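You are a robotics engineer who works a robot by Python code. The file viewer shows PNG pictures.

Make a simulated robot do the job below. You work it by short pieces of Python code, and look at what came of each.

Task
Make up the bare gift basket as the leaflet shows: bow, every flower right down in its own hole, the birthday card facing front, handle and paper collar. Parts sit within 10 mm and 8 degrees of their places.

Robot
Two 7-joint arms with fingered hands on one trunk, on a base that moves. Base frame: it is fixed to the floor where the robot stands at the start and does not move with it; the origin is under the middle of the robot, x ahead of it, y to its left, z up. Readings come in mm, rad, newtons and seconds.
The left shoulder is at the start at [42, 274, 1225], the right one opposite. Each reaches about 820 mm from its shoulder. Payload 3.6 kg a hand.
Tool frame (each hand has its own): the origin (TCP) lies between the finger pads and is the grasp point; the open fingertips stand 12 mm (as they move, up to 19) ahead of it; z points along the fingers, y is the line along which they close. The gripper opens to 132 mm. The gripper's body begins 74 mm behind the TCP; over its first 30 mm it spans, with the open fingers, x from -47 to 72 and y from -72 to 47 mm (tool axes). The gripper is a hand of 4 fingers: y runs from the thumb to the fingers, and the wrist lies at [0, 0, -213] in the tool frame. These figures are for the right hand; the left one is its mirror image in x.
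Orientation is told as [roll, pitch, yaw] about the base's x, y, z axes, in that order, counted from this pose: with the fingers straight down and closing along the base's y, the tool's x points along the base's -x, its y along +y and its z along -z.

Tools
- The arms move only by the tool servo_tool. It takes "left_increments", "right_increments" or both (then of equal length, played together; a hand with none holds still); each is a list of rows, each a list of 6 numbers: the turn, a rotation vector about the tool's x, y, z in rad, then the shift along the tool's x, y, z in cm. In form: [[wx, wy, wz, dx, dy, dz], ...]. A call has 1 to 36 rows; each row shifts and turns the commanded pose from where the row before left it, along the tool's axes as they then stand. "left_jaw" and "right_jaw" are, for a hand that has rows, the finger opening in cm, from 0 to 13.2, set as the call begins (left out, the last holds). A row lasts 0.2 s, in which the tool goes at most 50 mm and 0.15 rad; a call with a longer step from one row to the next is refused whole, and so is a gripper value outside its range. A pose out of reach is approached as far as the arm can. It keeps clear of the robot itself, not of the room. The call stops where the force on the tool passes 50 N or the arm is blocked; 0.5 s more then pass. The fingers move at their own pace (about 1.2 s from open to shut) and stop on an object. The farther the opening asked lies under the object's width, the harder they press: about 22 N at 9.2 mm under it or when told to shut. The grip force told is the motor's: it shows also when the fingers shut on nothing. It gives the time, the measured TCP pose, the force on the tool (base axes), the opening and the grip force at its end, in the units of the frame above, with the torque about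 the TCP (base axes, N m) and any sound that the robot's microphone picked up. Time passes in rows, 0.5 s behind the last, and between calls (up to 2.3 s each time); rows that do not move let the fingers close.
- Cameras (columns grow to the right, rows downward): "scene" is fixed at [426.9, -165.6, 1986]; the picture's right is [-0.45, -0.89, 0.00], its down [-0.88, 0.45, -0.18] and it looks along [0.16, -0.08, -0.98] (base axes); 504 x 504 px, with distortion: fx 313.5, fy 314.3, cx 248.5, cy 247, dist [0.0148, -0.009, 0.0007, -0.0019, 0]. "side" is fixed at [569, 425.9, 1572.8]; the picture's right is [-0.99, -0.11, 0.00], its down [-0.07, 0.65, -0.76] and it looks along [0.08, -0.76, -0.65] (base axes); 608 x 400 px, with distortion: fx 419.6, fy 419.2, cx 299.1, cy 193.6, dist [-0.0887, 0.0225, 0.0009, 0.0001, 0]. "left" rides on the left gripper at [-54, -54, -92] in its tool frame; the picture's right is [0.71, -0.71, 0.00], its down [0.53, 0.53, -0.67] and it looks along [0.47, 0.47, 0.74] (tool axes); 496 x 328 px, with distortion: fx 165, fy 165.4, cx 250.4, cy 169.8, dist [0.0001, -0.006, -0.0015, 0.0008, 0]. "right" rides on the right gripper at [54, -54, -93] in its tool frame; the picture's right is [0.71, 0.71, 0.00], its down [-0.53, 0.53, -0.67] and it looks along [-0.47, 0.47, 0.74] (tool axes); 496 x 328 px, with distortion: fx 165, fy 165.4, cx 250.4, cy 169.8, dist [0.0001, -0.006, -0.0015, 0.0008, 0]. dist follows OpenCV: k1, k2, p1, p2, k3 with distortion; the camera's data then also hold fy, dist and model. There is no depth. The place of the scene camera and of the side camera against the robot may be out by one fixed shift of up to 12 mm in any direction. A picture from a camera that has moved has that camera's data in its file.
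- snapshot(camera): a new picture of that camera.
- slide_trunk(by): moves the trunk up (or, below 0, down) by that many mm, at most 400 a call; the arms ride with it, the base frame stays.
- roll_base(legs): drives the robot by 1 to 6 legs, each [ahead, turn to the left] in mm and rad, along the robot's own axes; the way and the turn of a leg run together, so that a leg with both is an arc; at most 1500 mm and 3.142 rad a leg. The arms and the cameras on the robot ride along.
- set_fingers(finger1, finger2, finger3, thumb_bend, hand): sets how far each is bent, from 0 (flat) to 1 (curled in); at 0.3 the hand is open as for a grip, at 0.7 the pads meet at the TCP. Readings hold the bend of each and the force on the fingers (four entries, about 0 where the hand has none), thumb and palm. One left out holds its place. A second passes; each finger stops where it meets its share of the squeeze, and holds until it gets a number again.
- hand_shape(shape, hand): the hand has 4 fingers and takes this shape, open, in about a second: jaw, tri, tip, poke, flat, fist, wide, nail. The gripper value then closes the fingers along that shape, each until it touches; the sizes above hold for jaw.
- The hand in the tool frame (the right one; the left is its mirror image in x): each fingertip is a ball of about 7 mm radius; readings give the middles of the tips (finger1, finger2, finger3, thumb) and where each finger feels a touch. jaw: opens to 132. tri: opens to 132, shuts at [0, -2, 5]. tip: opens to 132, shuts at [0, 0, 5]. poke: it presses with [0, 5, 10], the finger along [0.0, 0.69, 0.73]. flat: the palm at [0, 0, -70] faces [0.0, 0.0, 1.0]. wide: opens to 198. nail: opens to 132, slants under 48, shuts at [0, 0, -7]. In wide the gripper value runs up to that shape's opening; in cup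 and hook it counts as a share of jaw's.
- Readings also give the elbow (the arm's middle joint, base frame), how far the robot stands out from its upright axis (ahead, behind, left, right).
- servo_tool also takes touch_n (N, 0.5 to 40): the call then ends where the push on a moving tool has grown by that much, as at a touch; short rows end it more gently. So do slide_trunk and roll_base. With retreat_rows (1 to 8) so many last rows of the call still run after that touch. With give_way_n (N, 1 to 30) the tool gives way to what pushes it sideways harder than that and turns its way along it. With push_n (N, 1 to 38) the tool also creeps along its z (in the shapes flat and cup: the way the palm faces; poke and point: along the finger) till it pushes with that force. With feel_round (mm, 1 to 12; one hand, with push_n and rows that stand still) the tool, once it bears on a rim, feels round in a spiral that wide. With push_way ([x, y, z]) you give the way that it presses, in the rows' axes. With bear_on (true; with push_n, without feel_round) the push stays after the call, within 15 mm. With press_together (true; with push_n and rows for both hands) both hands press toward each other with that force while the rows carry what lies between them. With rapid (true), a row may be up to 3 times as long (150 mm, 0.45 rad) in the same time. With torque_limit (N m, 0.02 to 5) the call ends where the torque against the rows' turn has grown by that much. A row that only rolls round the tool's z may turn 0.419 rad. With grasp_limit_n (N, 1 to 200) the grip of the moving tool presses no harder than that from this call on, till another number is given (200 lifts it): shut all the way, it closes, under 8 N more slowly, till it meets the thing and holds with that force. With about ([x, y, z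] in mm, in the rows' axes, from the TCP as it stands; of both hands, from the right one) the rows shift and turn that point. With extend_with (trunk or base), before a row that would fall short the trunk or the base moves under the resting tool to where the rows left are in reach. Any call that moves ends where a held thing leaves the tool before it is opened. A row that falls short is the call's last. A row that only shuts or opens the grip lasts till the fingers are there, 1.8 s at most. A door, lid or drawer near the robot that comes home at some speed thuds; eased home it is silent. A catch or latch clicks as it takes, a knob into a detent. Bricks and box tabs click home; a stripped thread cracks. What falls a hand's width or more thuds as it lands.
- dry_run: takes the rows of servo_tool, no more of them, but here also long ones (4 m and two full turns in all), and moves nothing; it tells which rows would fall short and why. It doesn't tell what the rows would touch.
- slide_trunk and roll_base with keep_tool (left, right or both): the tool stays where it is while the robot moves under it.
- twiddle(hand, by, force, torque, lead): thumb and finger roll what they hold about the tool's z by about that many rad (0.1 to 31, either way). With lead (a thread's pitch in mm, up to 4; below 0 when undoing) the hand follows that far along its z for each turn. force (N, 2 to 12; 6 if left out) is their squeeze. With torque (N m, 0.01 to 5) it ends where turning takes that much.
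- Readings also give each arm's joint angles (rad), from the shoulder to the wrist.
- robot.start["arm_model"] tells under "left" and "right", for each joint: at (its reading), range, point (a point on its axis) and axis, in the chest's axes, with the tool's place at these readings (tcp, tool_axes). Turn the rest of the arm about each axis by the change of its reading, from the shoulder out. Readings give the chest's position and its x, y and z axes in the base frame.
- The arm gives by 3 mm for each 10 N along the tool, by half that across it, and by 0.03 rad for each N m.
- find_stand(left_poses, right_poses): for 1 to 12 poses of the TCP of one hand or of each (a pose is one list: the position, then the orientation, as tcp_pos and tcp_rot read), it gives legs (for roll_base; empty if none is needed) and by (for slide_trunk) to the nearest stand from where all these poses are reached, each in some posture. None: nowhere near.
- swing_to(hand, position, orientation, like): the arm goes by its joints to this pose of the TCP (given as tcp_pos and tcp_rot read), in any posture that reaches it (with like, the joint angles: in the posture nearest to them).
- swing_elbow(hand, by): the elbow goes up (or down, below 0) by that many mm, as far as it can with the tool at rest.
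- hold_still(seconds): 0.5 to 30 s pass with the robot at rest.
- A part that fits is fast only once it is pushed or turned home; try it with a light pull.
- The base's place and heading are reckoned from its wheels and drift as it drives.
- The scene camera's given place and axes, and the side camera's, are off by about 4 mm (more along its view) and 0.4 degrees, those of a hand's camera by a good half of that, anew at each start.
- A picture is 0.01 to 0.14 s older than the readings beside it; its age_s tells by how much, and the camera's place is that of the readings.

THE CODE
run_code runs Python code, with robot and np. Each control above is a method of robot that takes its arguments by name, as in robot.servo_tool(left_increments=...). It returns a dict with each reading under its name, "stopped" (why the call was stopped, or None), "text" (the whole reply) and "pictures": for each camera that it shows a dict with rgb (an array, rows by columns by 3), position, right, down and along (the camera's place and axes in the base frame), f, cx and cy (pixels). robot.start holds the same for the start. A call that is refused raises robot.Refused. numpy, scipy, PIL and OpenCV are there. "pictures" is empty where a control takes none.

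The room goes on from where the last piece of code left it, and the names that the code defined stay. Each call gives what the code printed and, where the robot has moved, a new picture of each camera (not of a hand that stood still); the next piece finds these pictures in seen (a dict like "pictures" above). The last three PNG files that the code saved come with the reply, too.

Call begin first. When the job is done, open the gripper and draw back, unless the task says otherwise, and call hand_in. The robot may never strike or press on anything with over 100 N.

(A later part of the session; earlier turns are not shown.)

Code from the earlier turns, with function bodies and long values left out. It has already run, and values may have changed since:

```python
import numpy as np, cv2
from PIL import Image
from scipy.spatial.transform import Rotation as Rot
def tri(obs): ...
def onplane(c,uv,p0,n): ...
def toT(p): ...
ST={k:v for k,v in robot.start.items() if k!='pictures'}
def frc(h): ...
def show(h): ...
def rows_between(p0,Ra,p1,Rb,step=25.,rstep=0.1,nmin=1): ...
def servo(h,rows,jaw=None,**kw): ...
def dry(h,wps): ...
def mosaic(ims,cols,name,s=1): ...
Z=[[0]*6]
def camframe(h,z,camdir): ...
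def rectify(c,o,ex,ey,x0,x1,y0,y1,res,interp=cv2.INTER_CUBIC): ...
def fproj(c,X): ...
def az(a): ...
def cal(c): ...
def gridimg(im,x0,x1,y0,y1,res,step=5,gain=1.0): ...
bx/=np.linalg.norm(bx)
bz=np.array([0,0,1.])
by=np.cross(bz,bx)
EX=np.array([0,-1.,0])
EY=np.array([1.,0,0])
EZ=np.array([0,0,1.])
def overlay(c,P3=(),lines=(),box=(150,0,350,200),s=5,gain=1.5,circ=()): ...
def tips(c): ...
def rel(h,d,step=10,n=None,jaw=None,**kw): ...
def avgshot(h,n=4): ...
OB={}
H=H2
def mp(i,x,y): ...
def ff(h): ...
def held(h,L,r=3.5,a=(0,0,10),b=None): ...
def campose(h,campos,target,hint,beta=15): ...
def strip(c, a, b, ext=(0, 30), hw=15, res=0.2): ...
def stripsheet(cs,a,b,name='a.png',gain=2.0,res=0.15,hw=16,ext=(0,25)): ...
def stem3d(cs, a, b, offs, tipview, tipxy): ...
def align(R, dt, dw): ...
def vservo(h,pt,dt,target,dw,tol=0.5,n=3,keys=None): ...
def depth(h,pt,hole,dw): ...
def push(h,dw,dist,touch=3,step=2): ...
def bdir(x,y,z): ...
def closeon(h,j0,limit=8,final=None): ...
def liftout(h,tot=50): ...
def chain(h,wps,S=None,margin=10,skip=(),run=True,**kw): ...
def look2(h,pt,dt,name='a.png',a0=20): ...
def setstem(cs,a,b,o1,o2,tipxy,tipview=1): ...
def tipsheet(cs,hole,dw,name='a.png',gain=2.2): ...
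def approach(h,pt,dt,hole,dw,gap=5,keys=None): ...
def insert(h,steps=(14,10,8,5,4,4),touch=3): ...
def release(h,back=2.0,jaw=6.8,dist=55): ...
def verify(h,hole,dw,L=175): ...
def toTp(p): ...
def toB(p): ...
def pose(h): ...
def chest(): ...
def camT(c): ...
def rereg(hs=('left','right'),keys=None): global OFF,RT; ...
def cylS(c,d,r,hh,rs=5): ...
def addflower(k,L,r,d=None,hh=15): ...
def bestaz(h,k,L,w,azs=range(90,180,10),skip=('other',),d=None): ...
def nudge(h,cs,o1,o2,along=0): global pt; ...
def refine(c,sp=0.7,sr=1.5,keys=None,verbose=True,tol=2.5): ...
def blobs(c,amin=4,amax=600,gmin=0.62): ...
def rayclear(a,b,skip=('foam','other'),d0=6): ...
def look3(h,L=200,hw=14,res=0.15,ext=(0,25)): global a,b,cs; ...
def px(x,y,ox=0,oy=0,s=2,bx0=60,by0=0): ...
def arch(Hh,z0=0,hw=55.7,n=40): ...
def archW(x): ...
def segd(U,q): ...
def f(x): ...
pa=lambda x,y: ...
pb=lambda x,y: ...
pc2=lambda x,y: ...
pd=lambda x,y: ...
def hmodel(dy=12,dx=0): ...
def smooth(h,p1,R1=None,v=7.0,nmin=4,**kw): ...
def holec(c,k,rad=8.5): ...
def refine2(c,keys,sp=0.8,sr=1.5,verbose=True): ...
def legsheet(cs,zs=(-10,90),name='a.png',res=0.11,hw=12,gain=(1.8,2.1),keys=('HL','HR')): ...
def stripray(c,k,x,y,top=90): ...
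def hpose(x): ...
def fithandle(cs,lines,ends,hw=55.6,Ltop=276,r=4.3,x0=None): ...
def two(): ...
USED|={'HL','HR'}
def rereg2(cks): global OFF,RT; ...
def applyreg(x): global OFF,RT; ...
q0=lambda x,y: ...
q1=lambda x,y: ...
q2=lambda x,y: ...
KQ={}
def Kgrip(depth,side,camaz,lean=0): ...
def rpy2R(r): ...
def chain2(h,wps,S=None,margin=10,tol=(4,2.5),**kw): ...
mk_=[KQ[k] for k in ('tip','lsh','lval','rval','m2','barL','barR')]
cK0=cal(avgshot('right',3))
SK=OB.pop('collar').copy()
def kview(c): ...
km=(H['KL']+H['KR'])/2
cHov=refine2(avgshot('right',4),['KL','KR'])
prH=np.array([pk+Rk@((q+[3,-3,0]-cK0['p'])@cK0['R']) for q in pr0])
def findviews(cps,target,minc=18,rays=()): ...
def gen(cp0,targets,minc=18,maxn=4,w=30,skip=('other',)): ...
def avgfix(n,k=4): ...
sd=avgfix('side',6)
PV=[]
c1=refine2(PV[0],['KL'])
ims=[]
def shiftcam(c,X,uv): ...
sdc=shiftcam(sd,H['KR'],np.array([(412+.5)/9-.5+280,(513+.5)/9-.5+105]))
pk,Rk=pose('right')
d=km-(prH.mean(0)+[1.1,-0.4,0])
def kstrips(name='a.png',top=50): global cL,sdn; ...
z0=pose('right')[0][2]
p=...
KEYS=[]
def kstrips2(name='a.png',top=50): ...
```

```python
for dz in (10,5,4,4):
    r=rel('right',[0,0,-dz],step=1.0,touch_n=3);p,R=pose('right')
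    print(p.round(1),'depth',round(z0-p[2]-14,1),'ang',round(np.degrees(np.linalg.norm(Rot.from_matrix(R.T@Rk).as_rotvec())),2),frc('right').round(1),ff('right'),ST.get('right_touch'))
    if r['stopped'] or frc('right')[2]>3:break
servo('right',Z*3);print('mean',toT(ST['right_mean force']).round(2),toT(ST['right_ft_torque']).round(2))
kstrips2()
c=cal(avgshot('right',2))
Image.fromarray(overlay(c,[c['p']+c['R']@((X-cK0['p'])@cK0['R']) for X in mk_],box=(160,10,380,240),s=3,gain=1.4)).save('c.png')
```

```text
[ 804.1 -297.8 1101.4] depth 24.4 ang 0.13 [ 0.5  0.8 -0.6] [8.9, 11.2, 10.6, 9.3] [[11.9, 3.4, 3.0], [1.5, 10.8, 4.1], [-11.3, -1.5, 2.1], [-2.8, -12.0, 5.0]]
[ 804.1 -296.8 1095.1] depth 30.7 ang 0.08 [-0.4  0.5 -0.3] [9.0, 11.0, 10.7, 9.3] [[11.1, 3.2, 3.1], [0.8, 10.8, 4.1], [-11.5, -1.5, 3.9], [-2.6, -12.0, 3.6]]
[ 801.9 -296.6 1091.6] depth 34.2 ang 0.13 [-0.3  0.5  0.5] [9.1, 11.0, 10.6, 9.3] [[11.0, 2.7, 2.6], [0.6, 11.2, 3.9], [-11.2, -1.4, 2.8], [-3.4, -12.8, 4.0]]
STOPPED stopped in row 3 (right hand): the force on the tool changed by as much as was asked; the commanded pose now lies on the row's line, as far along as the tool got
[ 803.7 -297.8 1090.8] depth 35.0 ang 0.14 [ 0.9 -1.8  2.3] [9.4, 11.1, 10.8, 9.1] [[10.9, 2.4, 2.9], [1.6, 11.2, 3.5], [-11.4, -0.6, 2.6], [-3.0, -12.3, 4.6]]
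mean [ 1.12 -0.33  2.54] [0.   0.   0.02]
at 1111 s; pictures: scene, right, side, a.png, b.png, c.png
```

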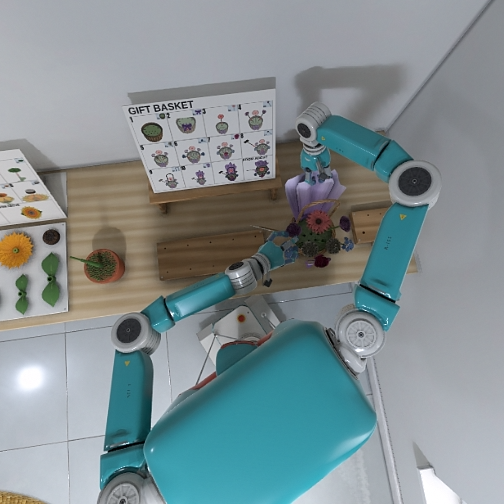

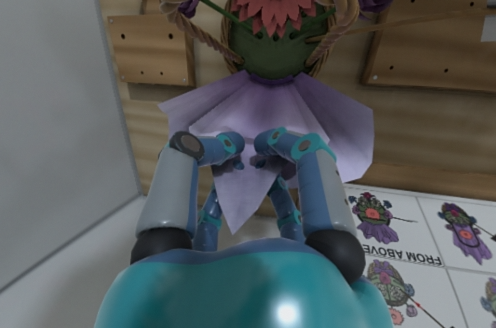

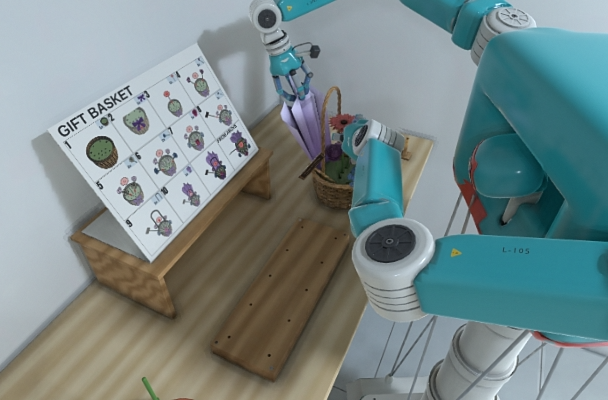

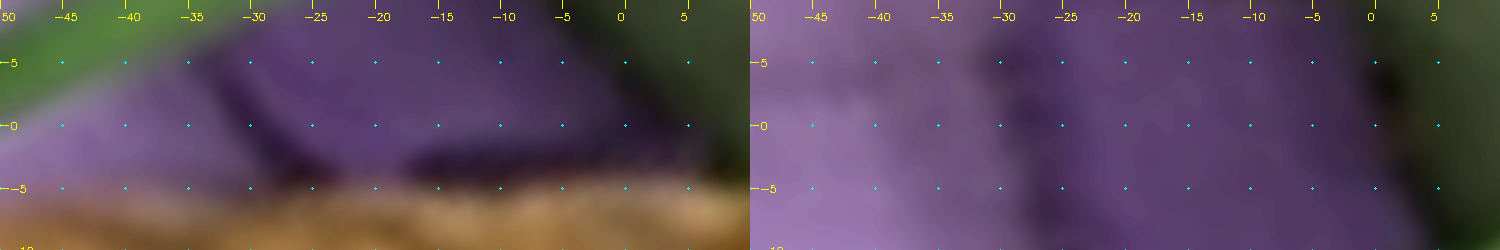

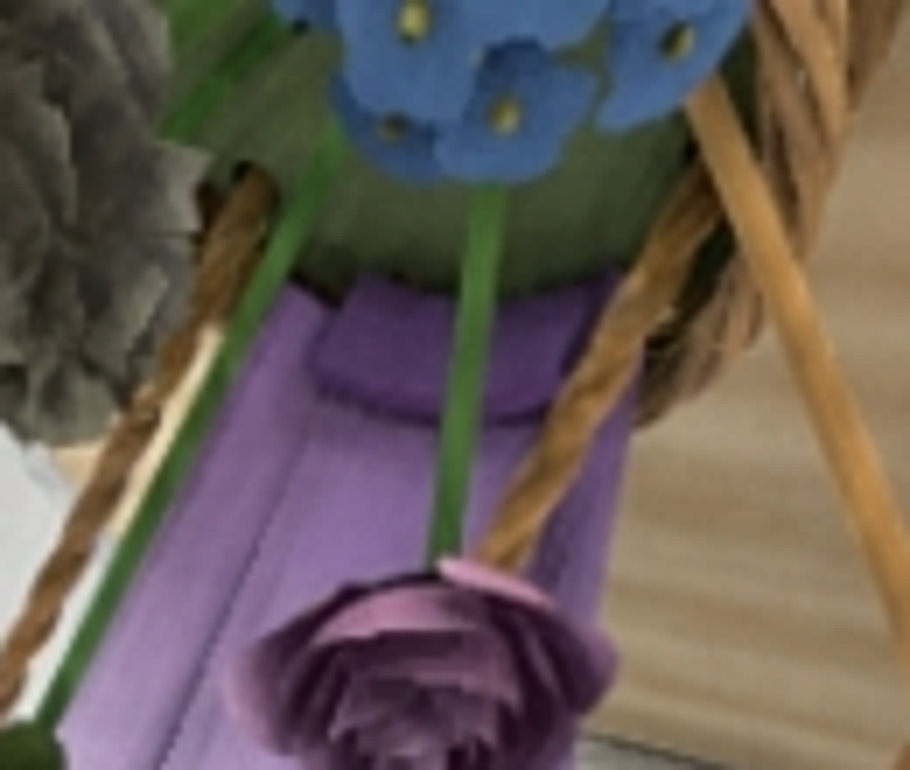

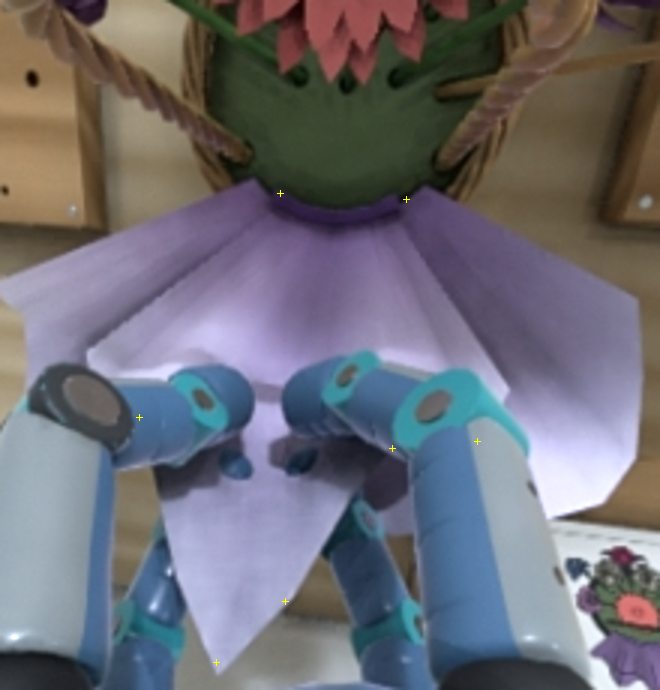

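```python
r=rel('right',[0.3,0,0.8],n=2)
for j in (2.8,4.0,6.0,7.5):
    servo('right',Z*4,j);print(ST['right_width'],ff('right'))
p,R=pose('right')
up2=np.array([0.34,0,0.94])
print(dry('right',[(p+up2*72,R)])['text'][:200])
cS=cal(avgshot('right',2))
r=rel('right',up2*40,step=4,touch_n=2);print(ff('right'))
if not r['stopped']: r=rel('right',up2*32,step=6,touch_n=2)
show('right');print(ff('right'))
cF=cal(avgshot('right',3))
Qb=Rot.from_euler('z',-1.45,degrees=True).as_matrix()
st2b=lambda X:Qb@(X-np.array([722,-568,839.4]))+km
mosaic([overlay(c_,[st2b(X) for X in mk_],box=(130,0,400,240),s=2.8,gain=1.4) for c_ in (cS,cF)],2,'a.png')
```

```text
26.4 [0.1, 0.1, 0.0, 0.1]
39.9 [0.1, 0.0, 0.1, 0.1]
59.7 [0.1, 0.1, 0.0, 0.0]
74.8 [0.1, 1.2, 0.0, 0.0]
every row is in reach
right fingertips at the last pose, as now bent (base frame): [[667.0, -512.0, 1158.0], [723.0, -532.0, 1138.0], [705.0, -591.0, 1150.0], [650.0, -571.0, 1169.0]]
[0.1, 0.0, 0.0, 0.0]
right p [ 828.8 -296.3 1158.1] z [-0.31  -0.181 -0.934] y [ 0.646  0.68  -0.346] F [ 0.2 -0.5  0.4] w 74.7 g 0.1 elb [ 640. -391. 1396.] q [ 1.64  1.34 -1.78  1.23 -1.17  1.77  2.93] stop None
[0.0, 0.0, 0.1, 0.1]
at 1123 s; pictures: scene, right, side, a.png
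```

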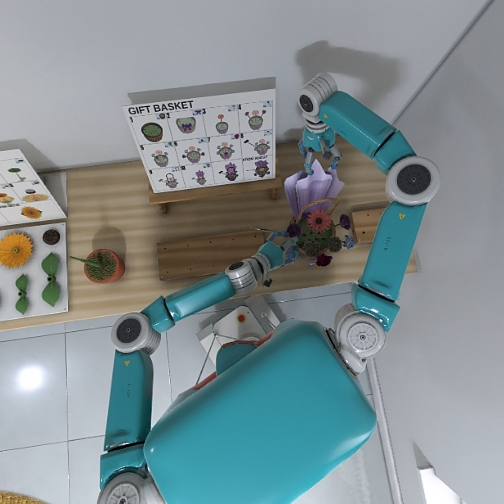

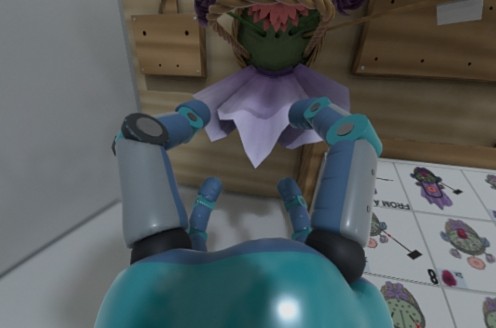

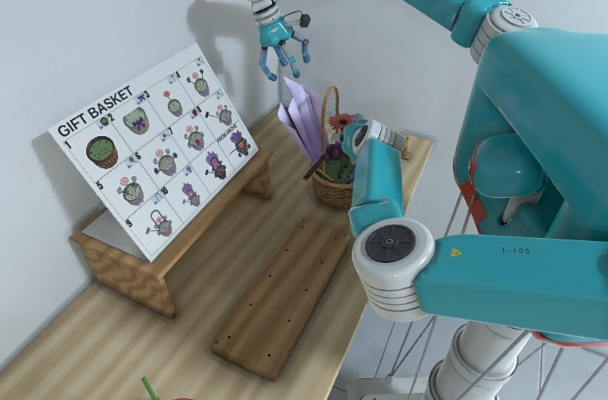

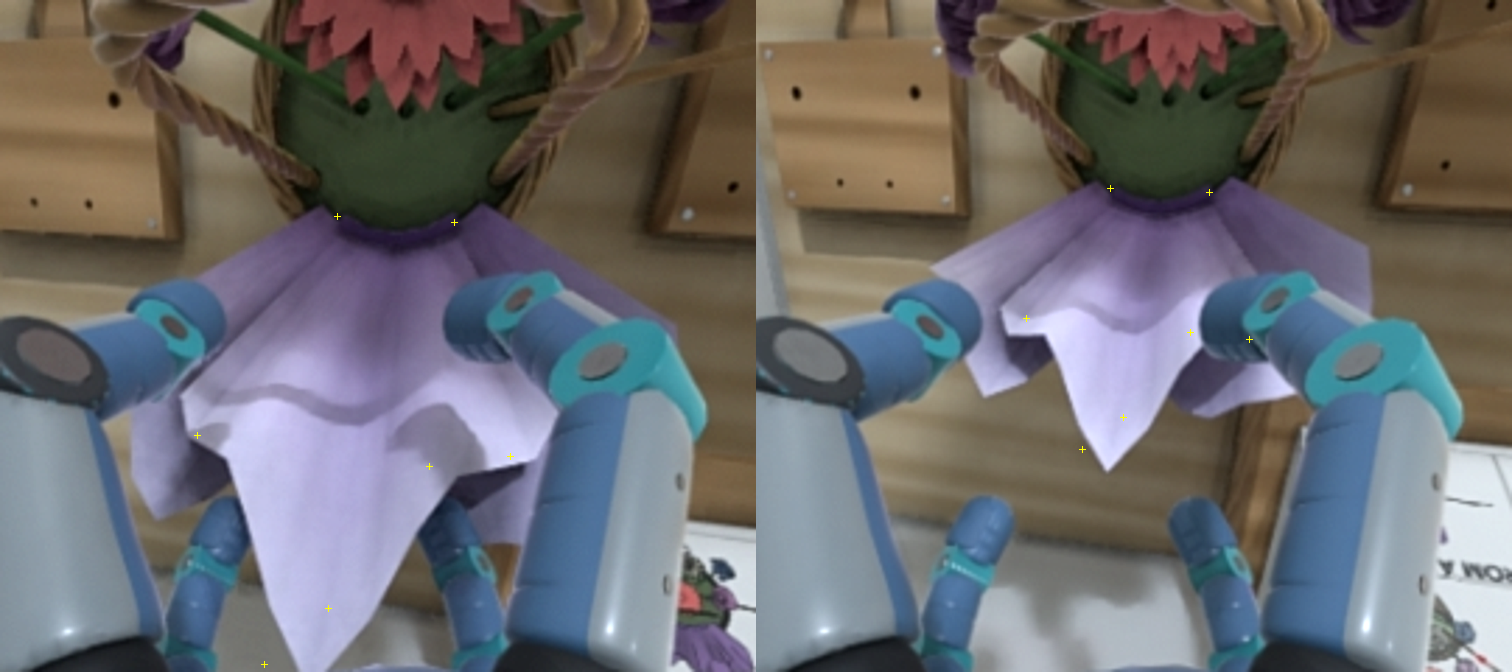

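```python
OB.pop('kk');USED|={'KL','KR'}
Sst=SK.copy();Sst[:,:3]=SK[:,:3]@cK0['R'].T+cK0['p']
OB['collar']=np.c_[np.array([st2b(X) for X in Sst[:,:3]]),Sst[:,3]+5]
p,R=pose('left')
ok=chain2('left',[(p+[-25,50,50],R),(np.array([540,60,1170.]),camframe('left',[0.1,-0.3,-1],az(120)))],margin=15);show('left')
FV=[cF]
p,R=pose('right')
for P_,z_,a_ in [((815,-320,1195),(-0.1,0,-1),-125),((800,-345,1190),(0,0.1,-1),-85)]:
    ok=chain2('right',[(np.array(P_,float),camframe('right',z_,az(a_)))],margin=15)
    if not ok:break
    FV.append(cal(avgshot('right',3)))
show('right')
mosaic([overlay(c_,[st2b(X) for X in mk_]+[H['G'],H['PL'],H['PR']],box=(130,0,400,200),s=2.8,gain=1.3) for c_ in FV],2,'a.png')
```

```text
[('f_C', 49), ('f_PL', 60), ('f_WL', 79)] every row is in reach
left p [ 540.7   57.7 1172.9] z [ 0.094 -0.293 -0.951] y [-0.265 -0.928  0.26 ] F [ 0.4  0.1 -0.3] w 28.2 g 0.0 elb [ 404.  387. 1388.] q [ 1.75  0.49 -1.3   1.84  1.79 -1.21 -0.56] stop None
[('collar', 21), ('handle', 71), ('leaf', 98)] every row is in reach
[('collar', 37), ('handle', 69), ('f_G', 144)] every row is in reach
right p [ 800.9 -346.  1190.3] z [ 0.003  0.1   -0.995] y [-0.768  0.637  0.062] F [-0.1  0.2 -0.1] w 74.7 g 0.1 elb [ 546. -503. 1404.] q [ 1.56  1.81 -1.55  1.64 -1.19  1.48  1.26] stop None
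at 1132 s; pictures: scene, right, left, side, a.png
```

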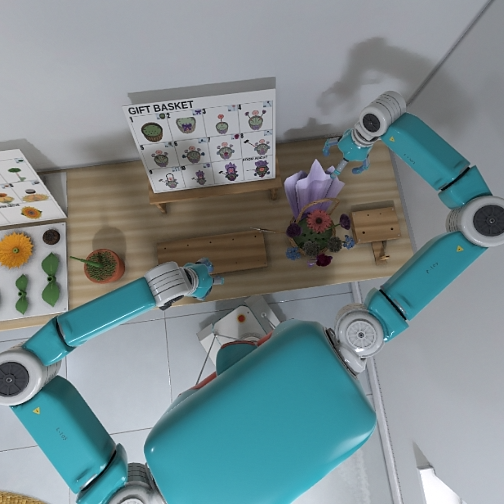

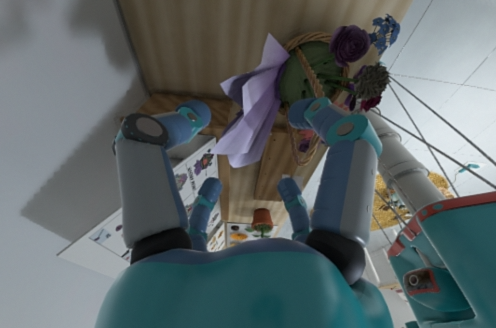

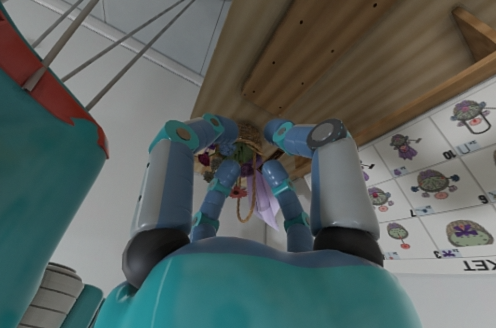

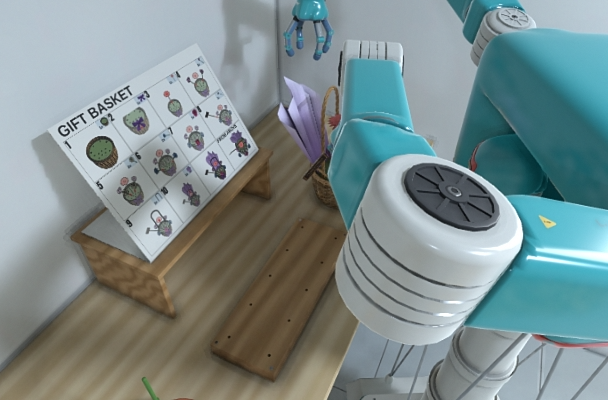

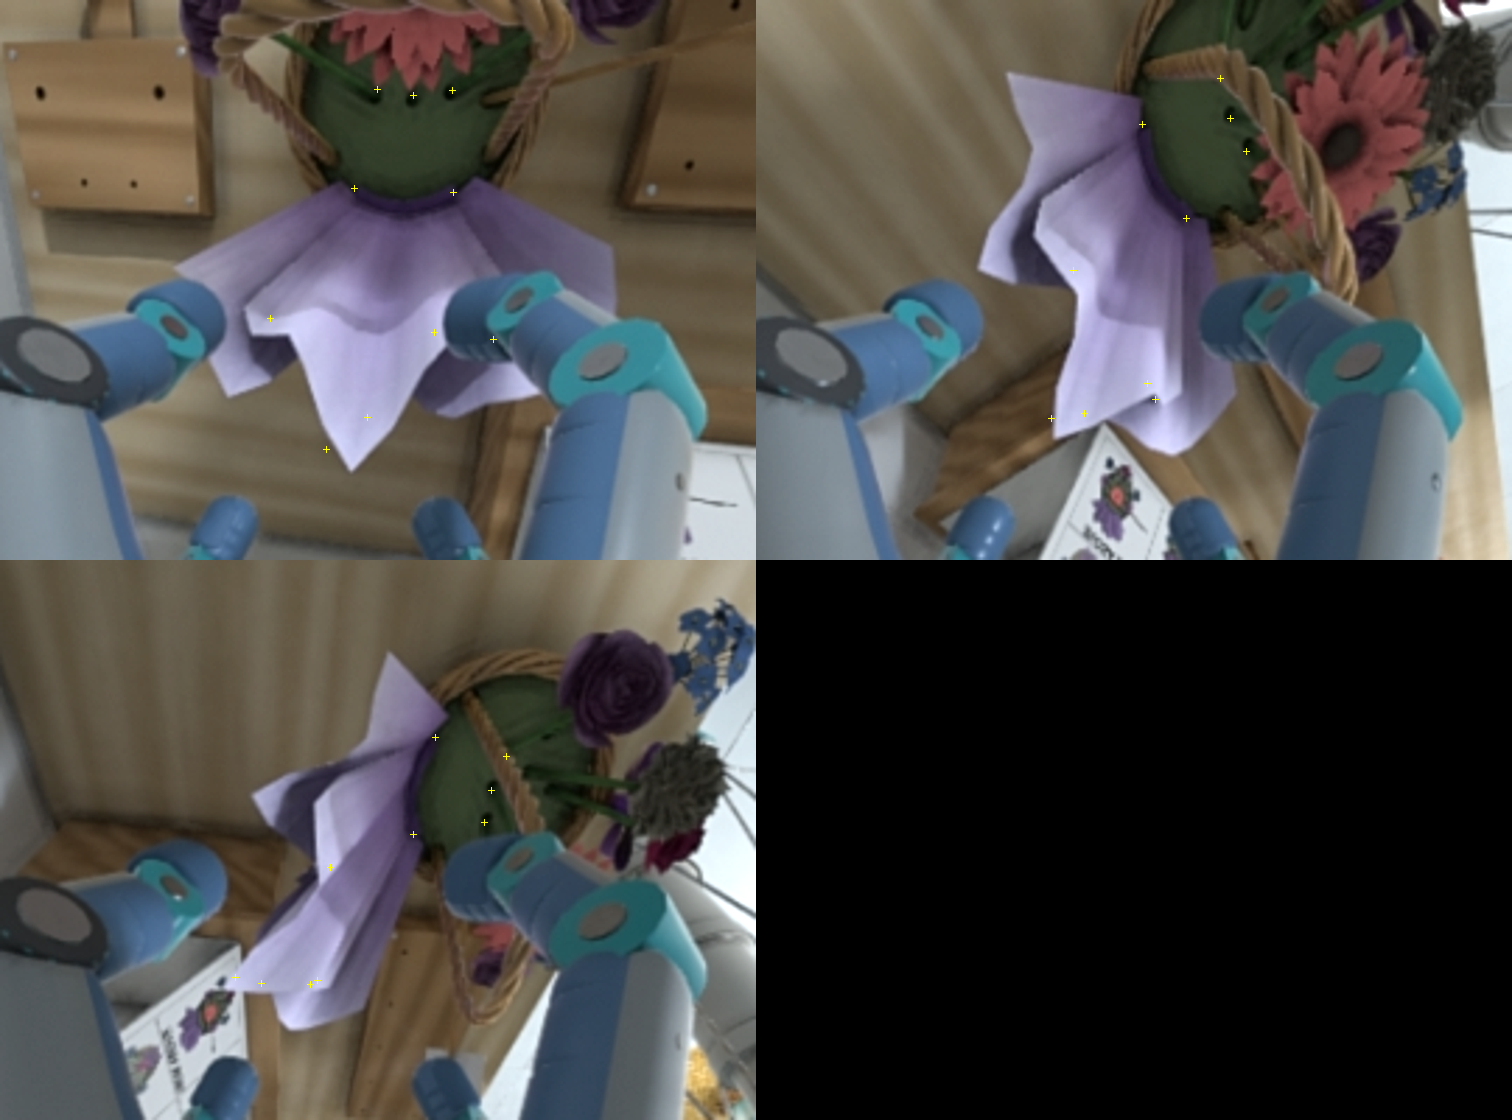

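```python
f0=lambda x,y:px(x,y,0,0,2.8,130);f1=lambda x,y:px(x,y,756,0,2.8,130);f2=lambda x,y:px(x,y,0,560,2.8,130)
Bm=np.c_[bx,by,bz]
tipF,e=tri([(FV[0],f0(351,471)),(FV[1],f1(1055,438)),(FV[2],f2(228,990))]);print('tip',tipF.round(1),e.round(1),(Bm.T@(tipF-km)).round(1))
rv,e=tri([(FV[0],f0(291,334)),(FV[1],f1(1078,292))]);print('rval',rv.round(1),e.round(1),(Bm.T@(rv-km)).round(1))
for k,u in (('SK1',f0(134,185)),('SK2',f0(84,183))):
    H[k]=onplane(FV[0],u,np.array([0,0,839.4]),EZ);H[k],d=holec(FV[0],k,7);print(k,H[k].round(1),round(d,1),holec(cHov,k,7))
print([holec(FV[0],k,8)[0].round(1) for k in ('S1','S2')],H['S1'],H['S2'])
sm=(H['SK1']+H['SK2'])/2
print('on stand: tip',(np.c_[EX,EY,EZ].T@(KQ['tip']-sm)).round(1),'rval',(np.c_[EX,EY,EZ].T@(KQ['rval']-sm)).round(1))
```

```text
tip [ 843.4 -295.7 1132.8] [1.7 0.3 1.4] [ -8.4 108.  255.1]
rval [ 807.5 -326.5 1093.5] [0.9 0.9] [ 23.3  72.8 215.8]
SK1 [ 722.6 -538.7  839.4] 4.5 (array([ 722.827, -539.772,  839.4  ]), np.float64(4.887327885381914))
SK2 [ 721.7 -586.5  839.4] 4.6 (array([ 722.083, -587.113,  839.4  ]), np.float64(4.824398291783005))
[array([ 658.9, -507. ,  839.4]), array([ 657. , -615.4,  839.4])] [ 659.399 -508.269  839.4  ] [ 657.151 -617.677  839.4  ]
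on stand: tip [  5.4 103.2 255.1] rval [ 37.   68.4 216.1]
at 1132 s; pictures: none, as the robot has not moved
```

```python
Rg=Rot.from_rotvec(-bx*np.radians(1.8)).as_matrix()@Rk
print(Rk[:,2],Rg[:,2])
Pg=np.array([812.5,-295.3,1092.3]);up3=np.array([0.345,0.02,0.938])
servo('right',Z*3,5.4)
wps=[(np.array([815,-320,1195.]),camframe('right',(-0.1,0,-1),az(-125))),(Pg+up3*85,Rg),(Pg+up3*62,Rg)]
print(dry('right',wps+[(Pg,Rg)])['text'][:200])
ok=chain2('right',wps,margin=3);show('right')
cA=cal(avgshot('right',3))
Image.fromarray(overlay(cA,[tipF,rv,Pg+Rg[:,2]*5,H['G']],box=(130,0,400,240),s=3.5,gain=1.3)).save('a.png')
```

```text
[-0.31  -0.183 -0.933] [-0.34  -0.182 -0.923]
every row is in reach
right fingertips at the last pose, as now bent (base frame): [[657.0, -514.0, 1091.0], [698.0, -530.0, 1075.0], [685.0, -574.0, 1084.0], [643.0, -559.0, 1100.0]]
[('collar', 7), ('handle', 79), ('leaf', 86)] every row is in reach
right p [ 831.9 -293.8 1150.3] z [-0.339 -0.182 -0.923] y [ 0.634  0.681 -0.367] F [ 0.1 -0.2  1.1] w 54.2 g 0.1 elb [ 648. -381. 1390.] q [ 1.61  1.3  -1.77  1.16 -1.16  1.78  2.9 ] stop None
at 1139 s; pictures: scene, right, side, a.png
```

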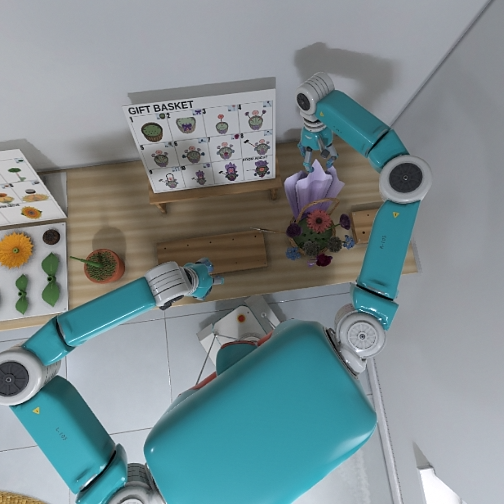

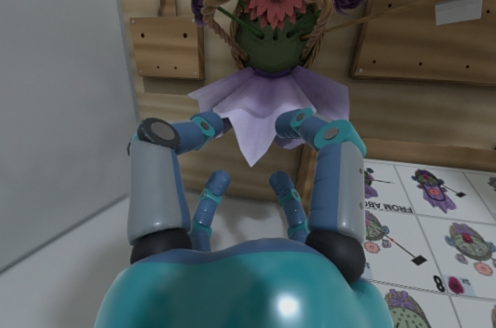

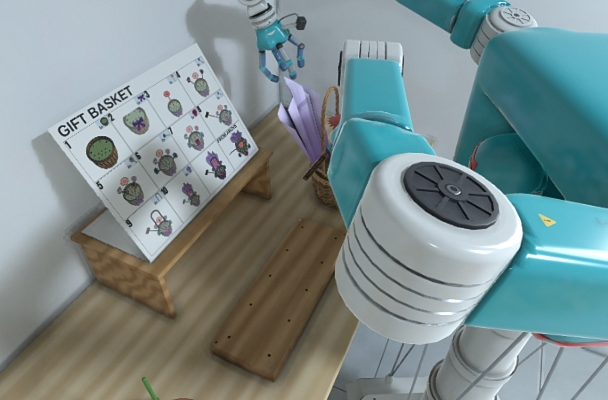

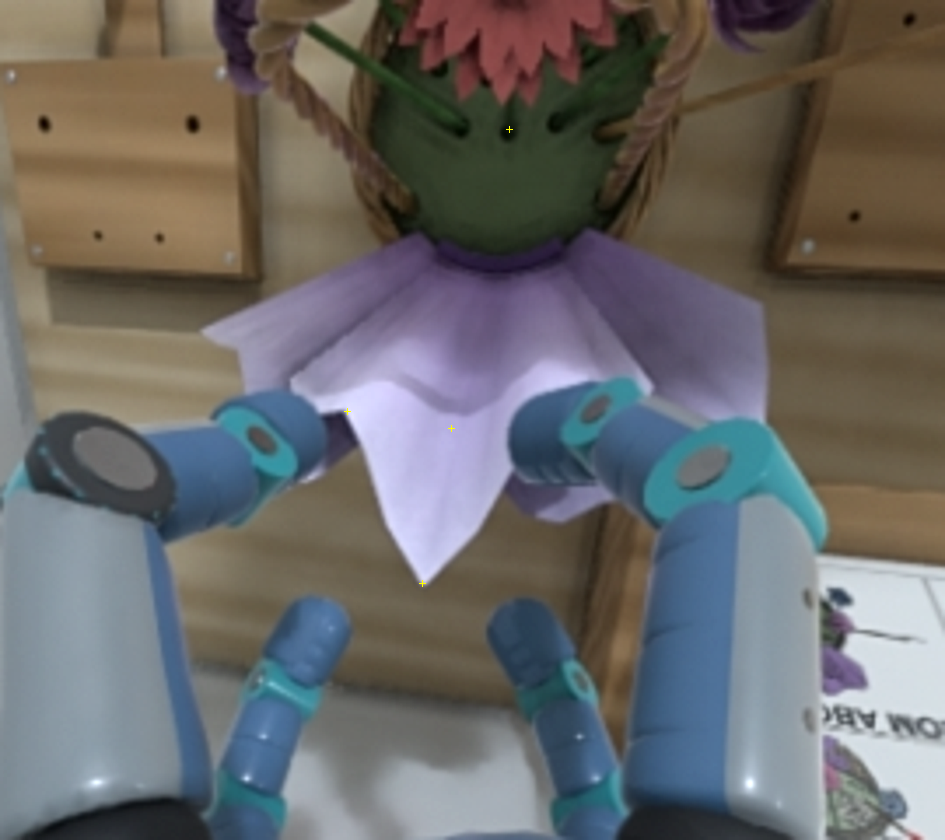

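```python
for d in (30,12,0):
    r=rel('right',Pg+up3*d-pose('right')[0],step=4,touch_n=2);print(pose('right')[0].round(1),ff('right'))
    if r['stopped'] or max(ff('right'))>0.4:break
else:
    for j in (3.8,2.9,2.3,1.7):
        servo('right',Z*2,j,grasp_limit_n=4);f_=ff('right');print(j,ST['right_width'],f_,frc('right').round(1))
        if sorted(f_)[1]>0.8:break
    servo('right',Z*5,0.0,grasp_limit_n=10);print(ST['right_width'],ff('right'),ST.get('right_touch'),toT(ST['right_mean force']).round(2))
show('right')
cB=cal(avgshot('right',3))
Image.fromarray(overlay(cB,[tipF,rv,H['G']],box=(130,0,400,245),s=3.5,gain=1.3)).save('a.png')
```

```text
[ 824.7 -294.7 1120.6] [0.1, 0.1, 0.0, 0.0]
[ 815.1 -294.4 1104.2] [0.0, 0.0, 0.0, 0.0]
[ 813.7 -295.4 1091.4] [0.0, 0.0, 0.0, 0.0]
3.8 36.7 [0.0, 0.1, 0.0, 0.1] [-0.7  0.2 -0.1]
2.9 29.8 [0.1, 0.0, 0.0, 0.1] [ 1.2 -0.8  0. ]
2.3 23.6 [0.0, 0.0, 0.0, 0.1] [-0.3  0.6 -0.3]
1.7 21.1 [2.8, 2.6, 2.6, 1.6] [-0.8 -0.5 -0.4]
21.6 [7.7, 8.6, 7.7, 5.9] [[11.8, 2.7, 4.0], [0.2, 11.9, 3.6], [-10.7, -1.6, 4.2], [-3.0, -11.0, 3.6]] [-0.13  0.08 -0.03]
right p [ 813.8 -295.3 1091.3] z [-0.339 -0.182 -0.923] y [ 0.634  0.681 -0.367] F [-0.8  0.1 -0.1] w 21.6 g 10.2 elb [ 644. -400. 1369.] q [ 1.52  1.33 -1.78  1.29 -1.17  1.64  2.96] stop None
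at 1150 s; pictures: scene, right, side, a.png
```

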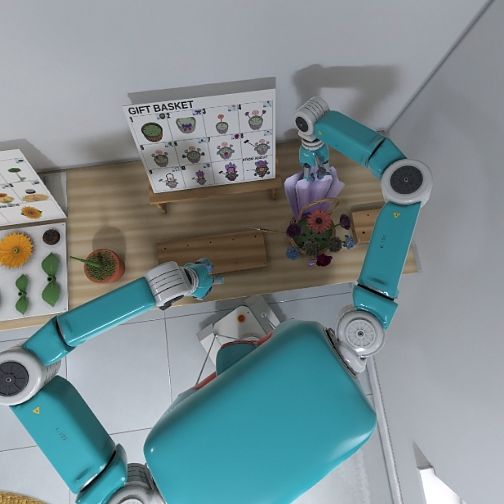

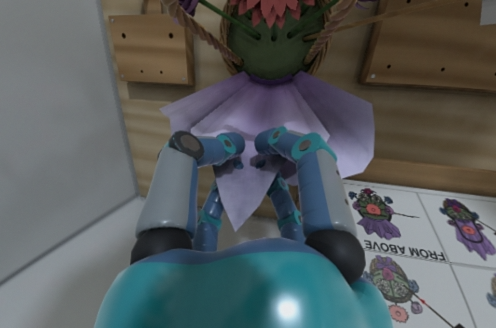

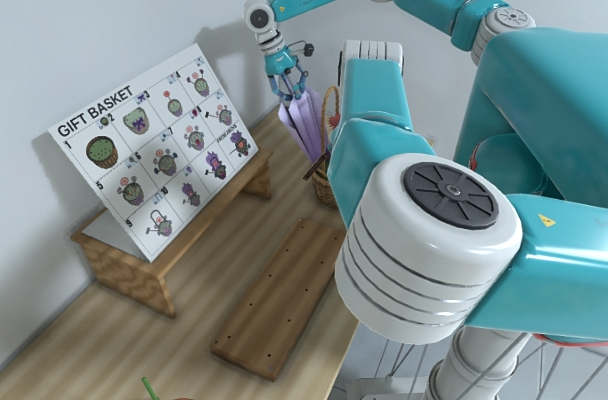

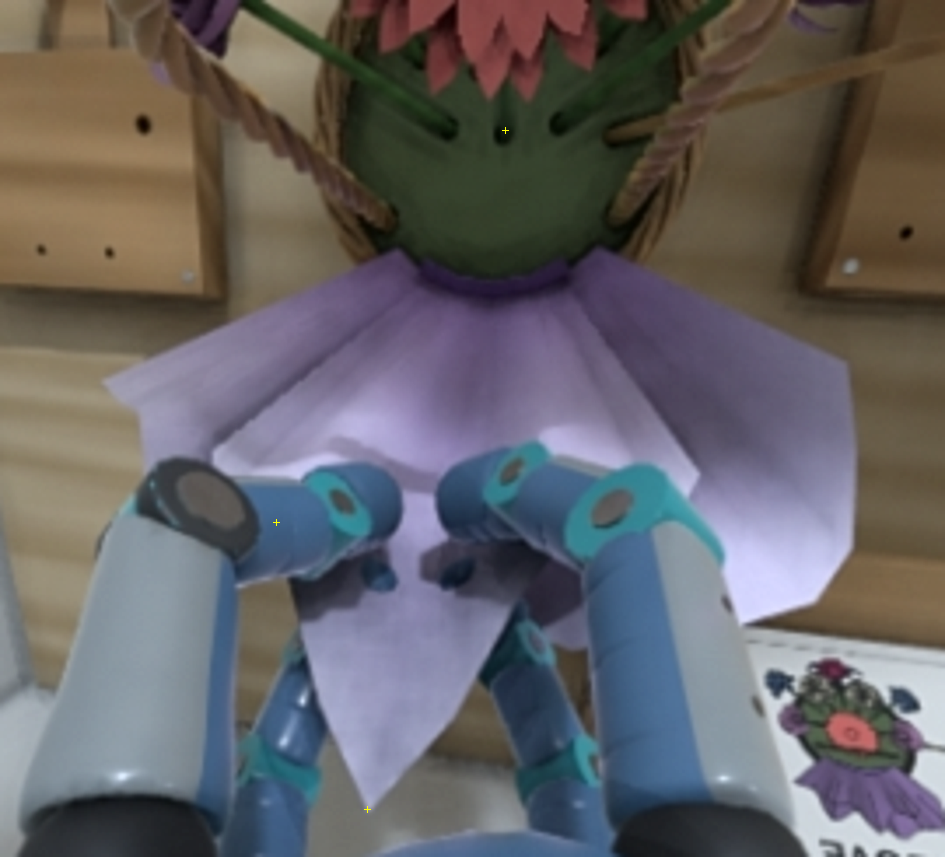

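```python
p,R=pose('right')
Q=Rot.from_euler('z',-2.0,degrees=True).as_matrix();Q2=Rot.from_euler('z',-3.3,degrees=True).as_matrix()
P_=km+Q2@(p-km)
print(P_-p,dry('right',[(P_,Q@R)])['text'][:200])
r=servo('right',rows_between(p,R,P_,Q@R,0.8,0.01,6),touch_n=3);print(r['stopped']);show('right');print(ff('right'))
r=rel('right',[0,0,-2.0],step=0.5,touch_n=2.5);servo('right',Z*3);print(toT(ST['right_mean force']).round(2),pose('right')[0].round(1))
cB2=cal(avgshot('right',3))
def wingsheet(cc):
    return gridimg(rectify(cc,[km[0],km[1],0]+np.array([0,0,877.7+10]),bx,by,-75,75,-45,25,0.2),-75,75,-45,25,0.2,10,1.6)
mosaic([wingsheet(x_) for x_ in (c,cF,cB,cB2)],2,'a.png')
Image.fromarray(overlay(cB2,[tipF,rv,H['G']],box=(130,0,400,245),s=3.5,gain=1.3)).save('b.png')
```

```text
[ 0.221 -4.53   0.   ] every row is in reach
right fingertips at the last pose, as now bent (base frame): [[665.0, -536.0, 1090.0], [684.0, -543.0, 1083.0], [677.0, -563.0, 1087.0], [660.0, -555.0, 1095.0]]
None
right p [ 813.9 -301.8 1091.2] z [-0.345 -0.17  -0.923] y [ 0.651  0.665 -0.366] F [0.5 1.3 0.5] w 21.6 g 9.9 elb [ 644. -400. 1371.] q [ 1.51  1.34 -1.78  1.28 -1.16  1.64  2.96] stop None
[9.2, 8.5, 8.4, 5.4]
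STOPPED stopped in row 4 (right hand): the force on the tool changed by as much as was asked; the commanded pose now lies on the row's line, as far along as the tool got
[0.43 0.15 2.39] [ 813.9 -299.6 1091.3]
at 1154 s; pictures: scene, right, side, a.png, b.png
```

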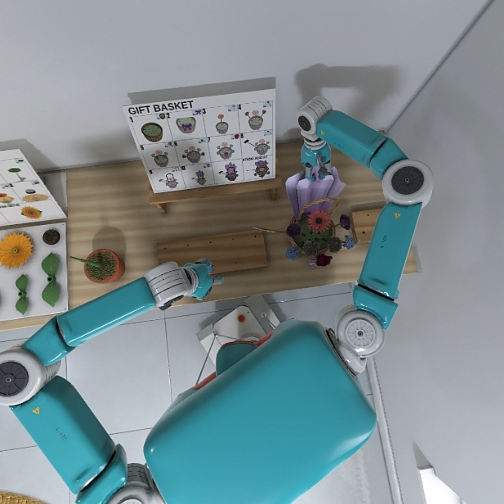

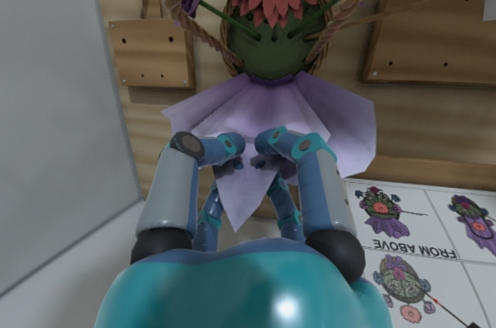

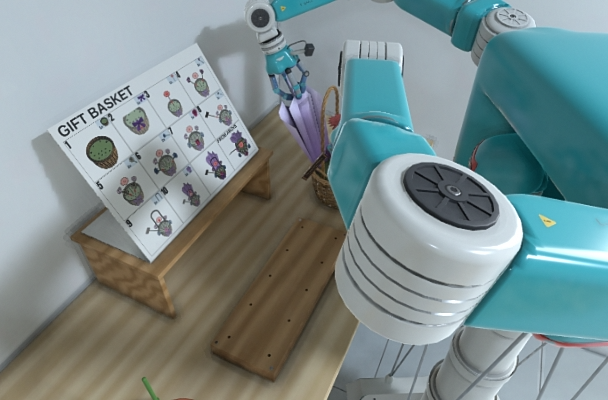

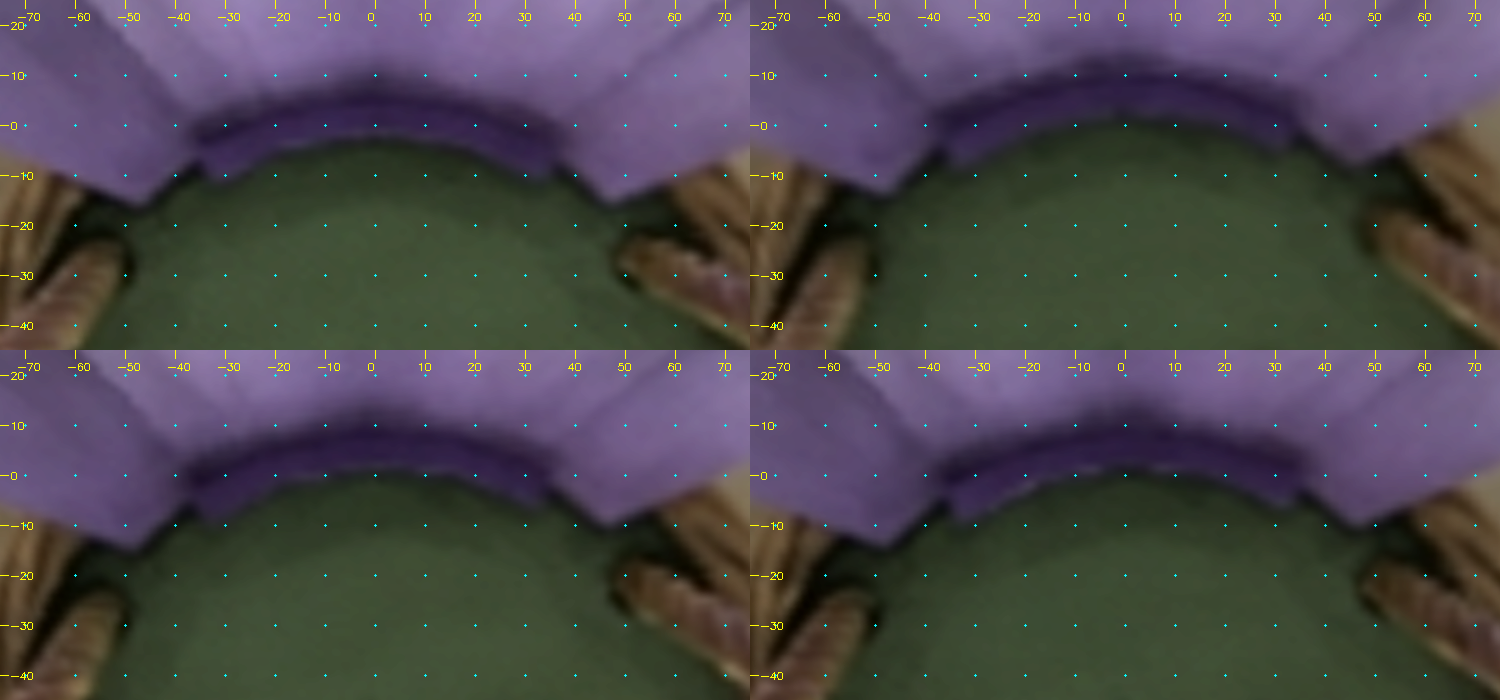

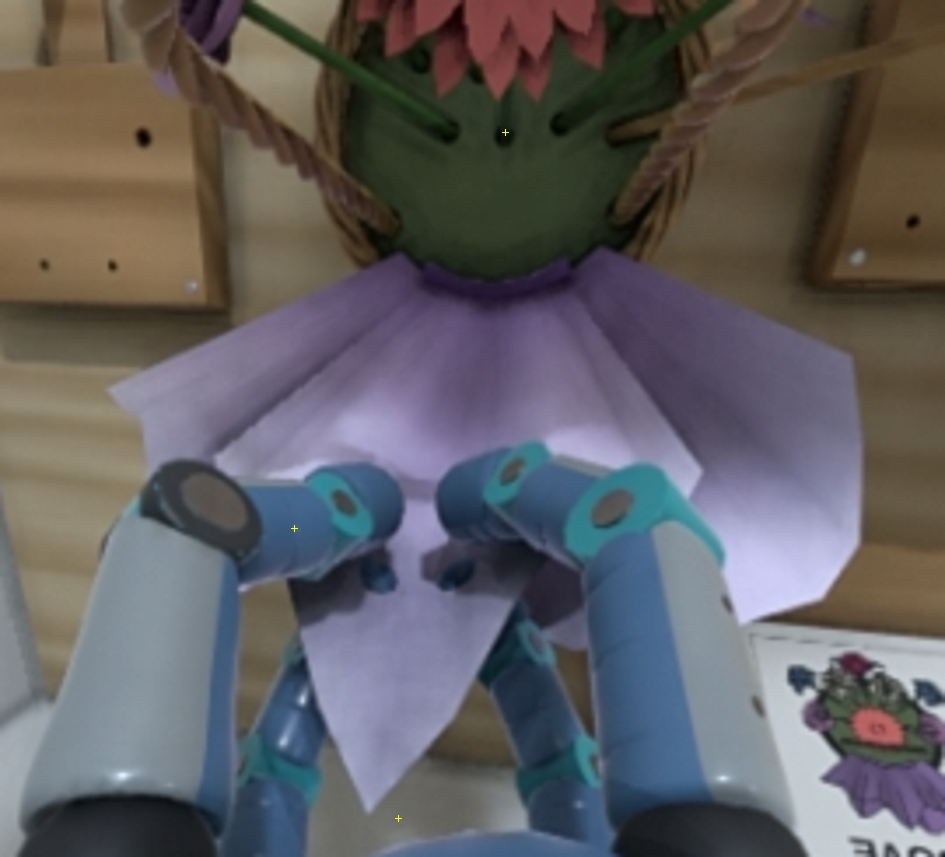

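```python
rel('right',[0,0,0.9],n=2)
p,R=pose('right')
Q=Rot.from_euler('z',3.5,degrees=True).as_matrix()
r=servo('right',rows_between(p,R,p+[-0.5,3.2,0],Q@R,0.8,0.015,6),touch_n=3);print(r['stopped']);show('right');print(ff('right'))
r=rel('right',[0,0,-1.5],step=0.5,touch_n=2);servo('right',Z*3);print(toT(ST['right_mean force']).round(2),pose('right')[0].round(1))
rel('right',[0.3,0,0.8],n=2);servo('right',Z*3);print(toT(ST['right_mean force']).round(2))
cB3=cal(avgshot('right',3))
for j in (2.7,3.6,4.8):
    servo('right',Z*4,j);print(ST['right_width'],ff('right'))
cB4=cal(avgshot('right',3))
mosaic([wingsheet(x_) for x_ in (cB,cB3,cB4)],2,'a.png')
mosaic([overlay(x_,[tipF,rv,H['G']],box=(130,0,400,245),s=2.8,gain=1.3) for x_ in (cB3,cB4)],2,'b.png')
```

```text
None
right p [ 814.9 -298.6 1091. ] z [-0.333 -0.186 -0.924] y [ 0.617  0.699 -0.363] F [-0.2 -0.6 -0.4] w 20.9 g 9.6 elb [ 644. -400. 1372.] q [ 1.52  1.33 -1.78  1.3  -1.18  1.64  2.94] stop None
[7.4, 9.5, 8.8, 8.0]
[ 0.36 -0.    0.8 ] [ 813.7 -298.9 1091.3]
[ 0.29 -0.21  0.47]
28.0 [0.0, 0.0, 0.1, 0.0]
36.9 [0.0, 0.0, 0.1, 0.1]
48.4 [0.1, 0.1, 0.0, 0.1]
at 1165 s; pictures: scene, right, side, a.png, b.png
```

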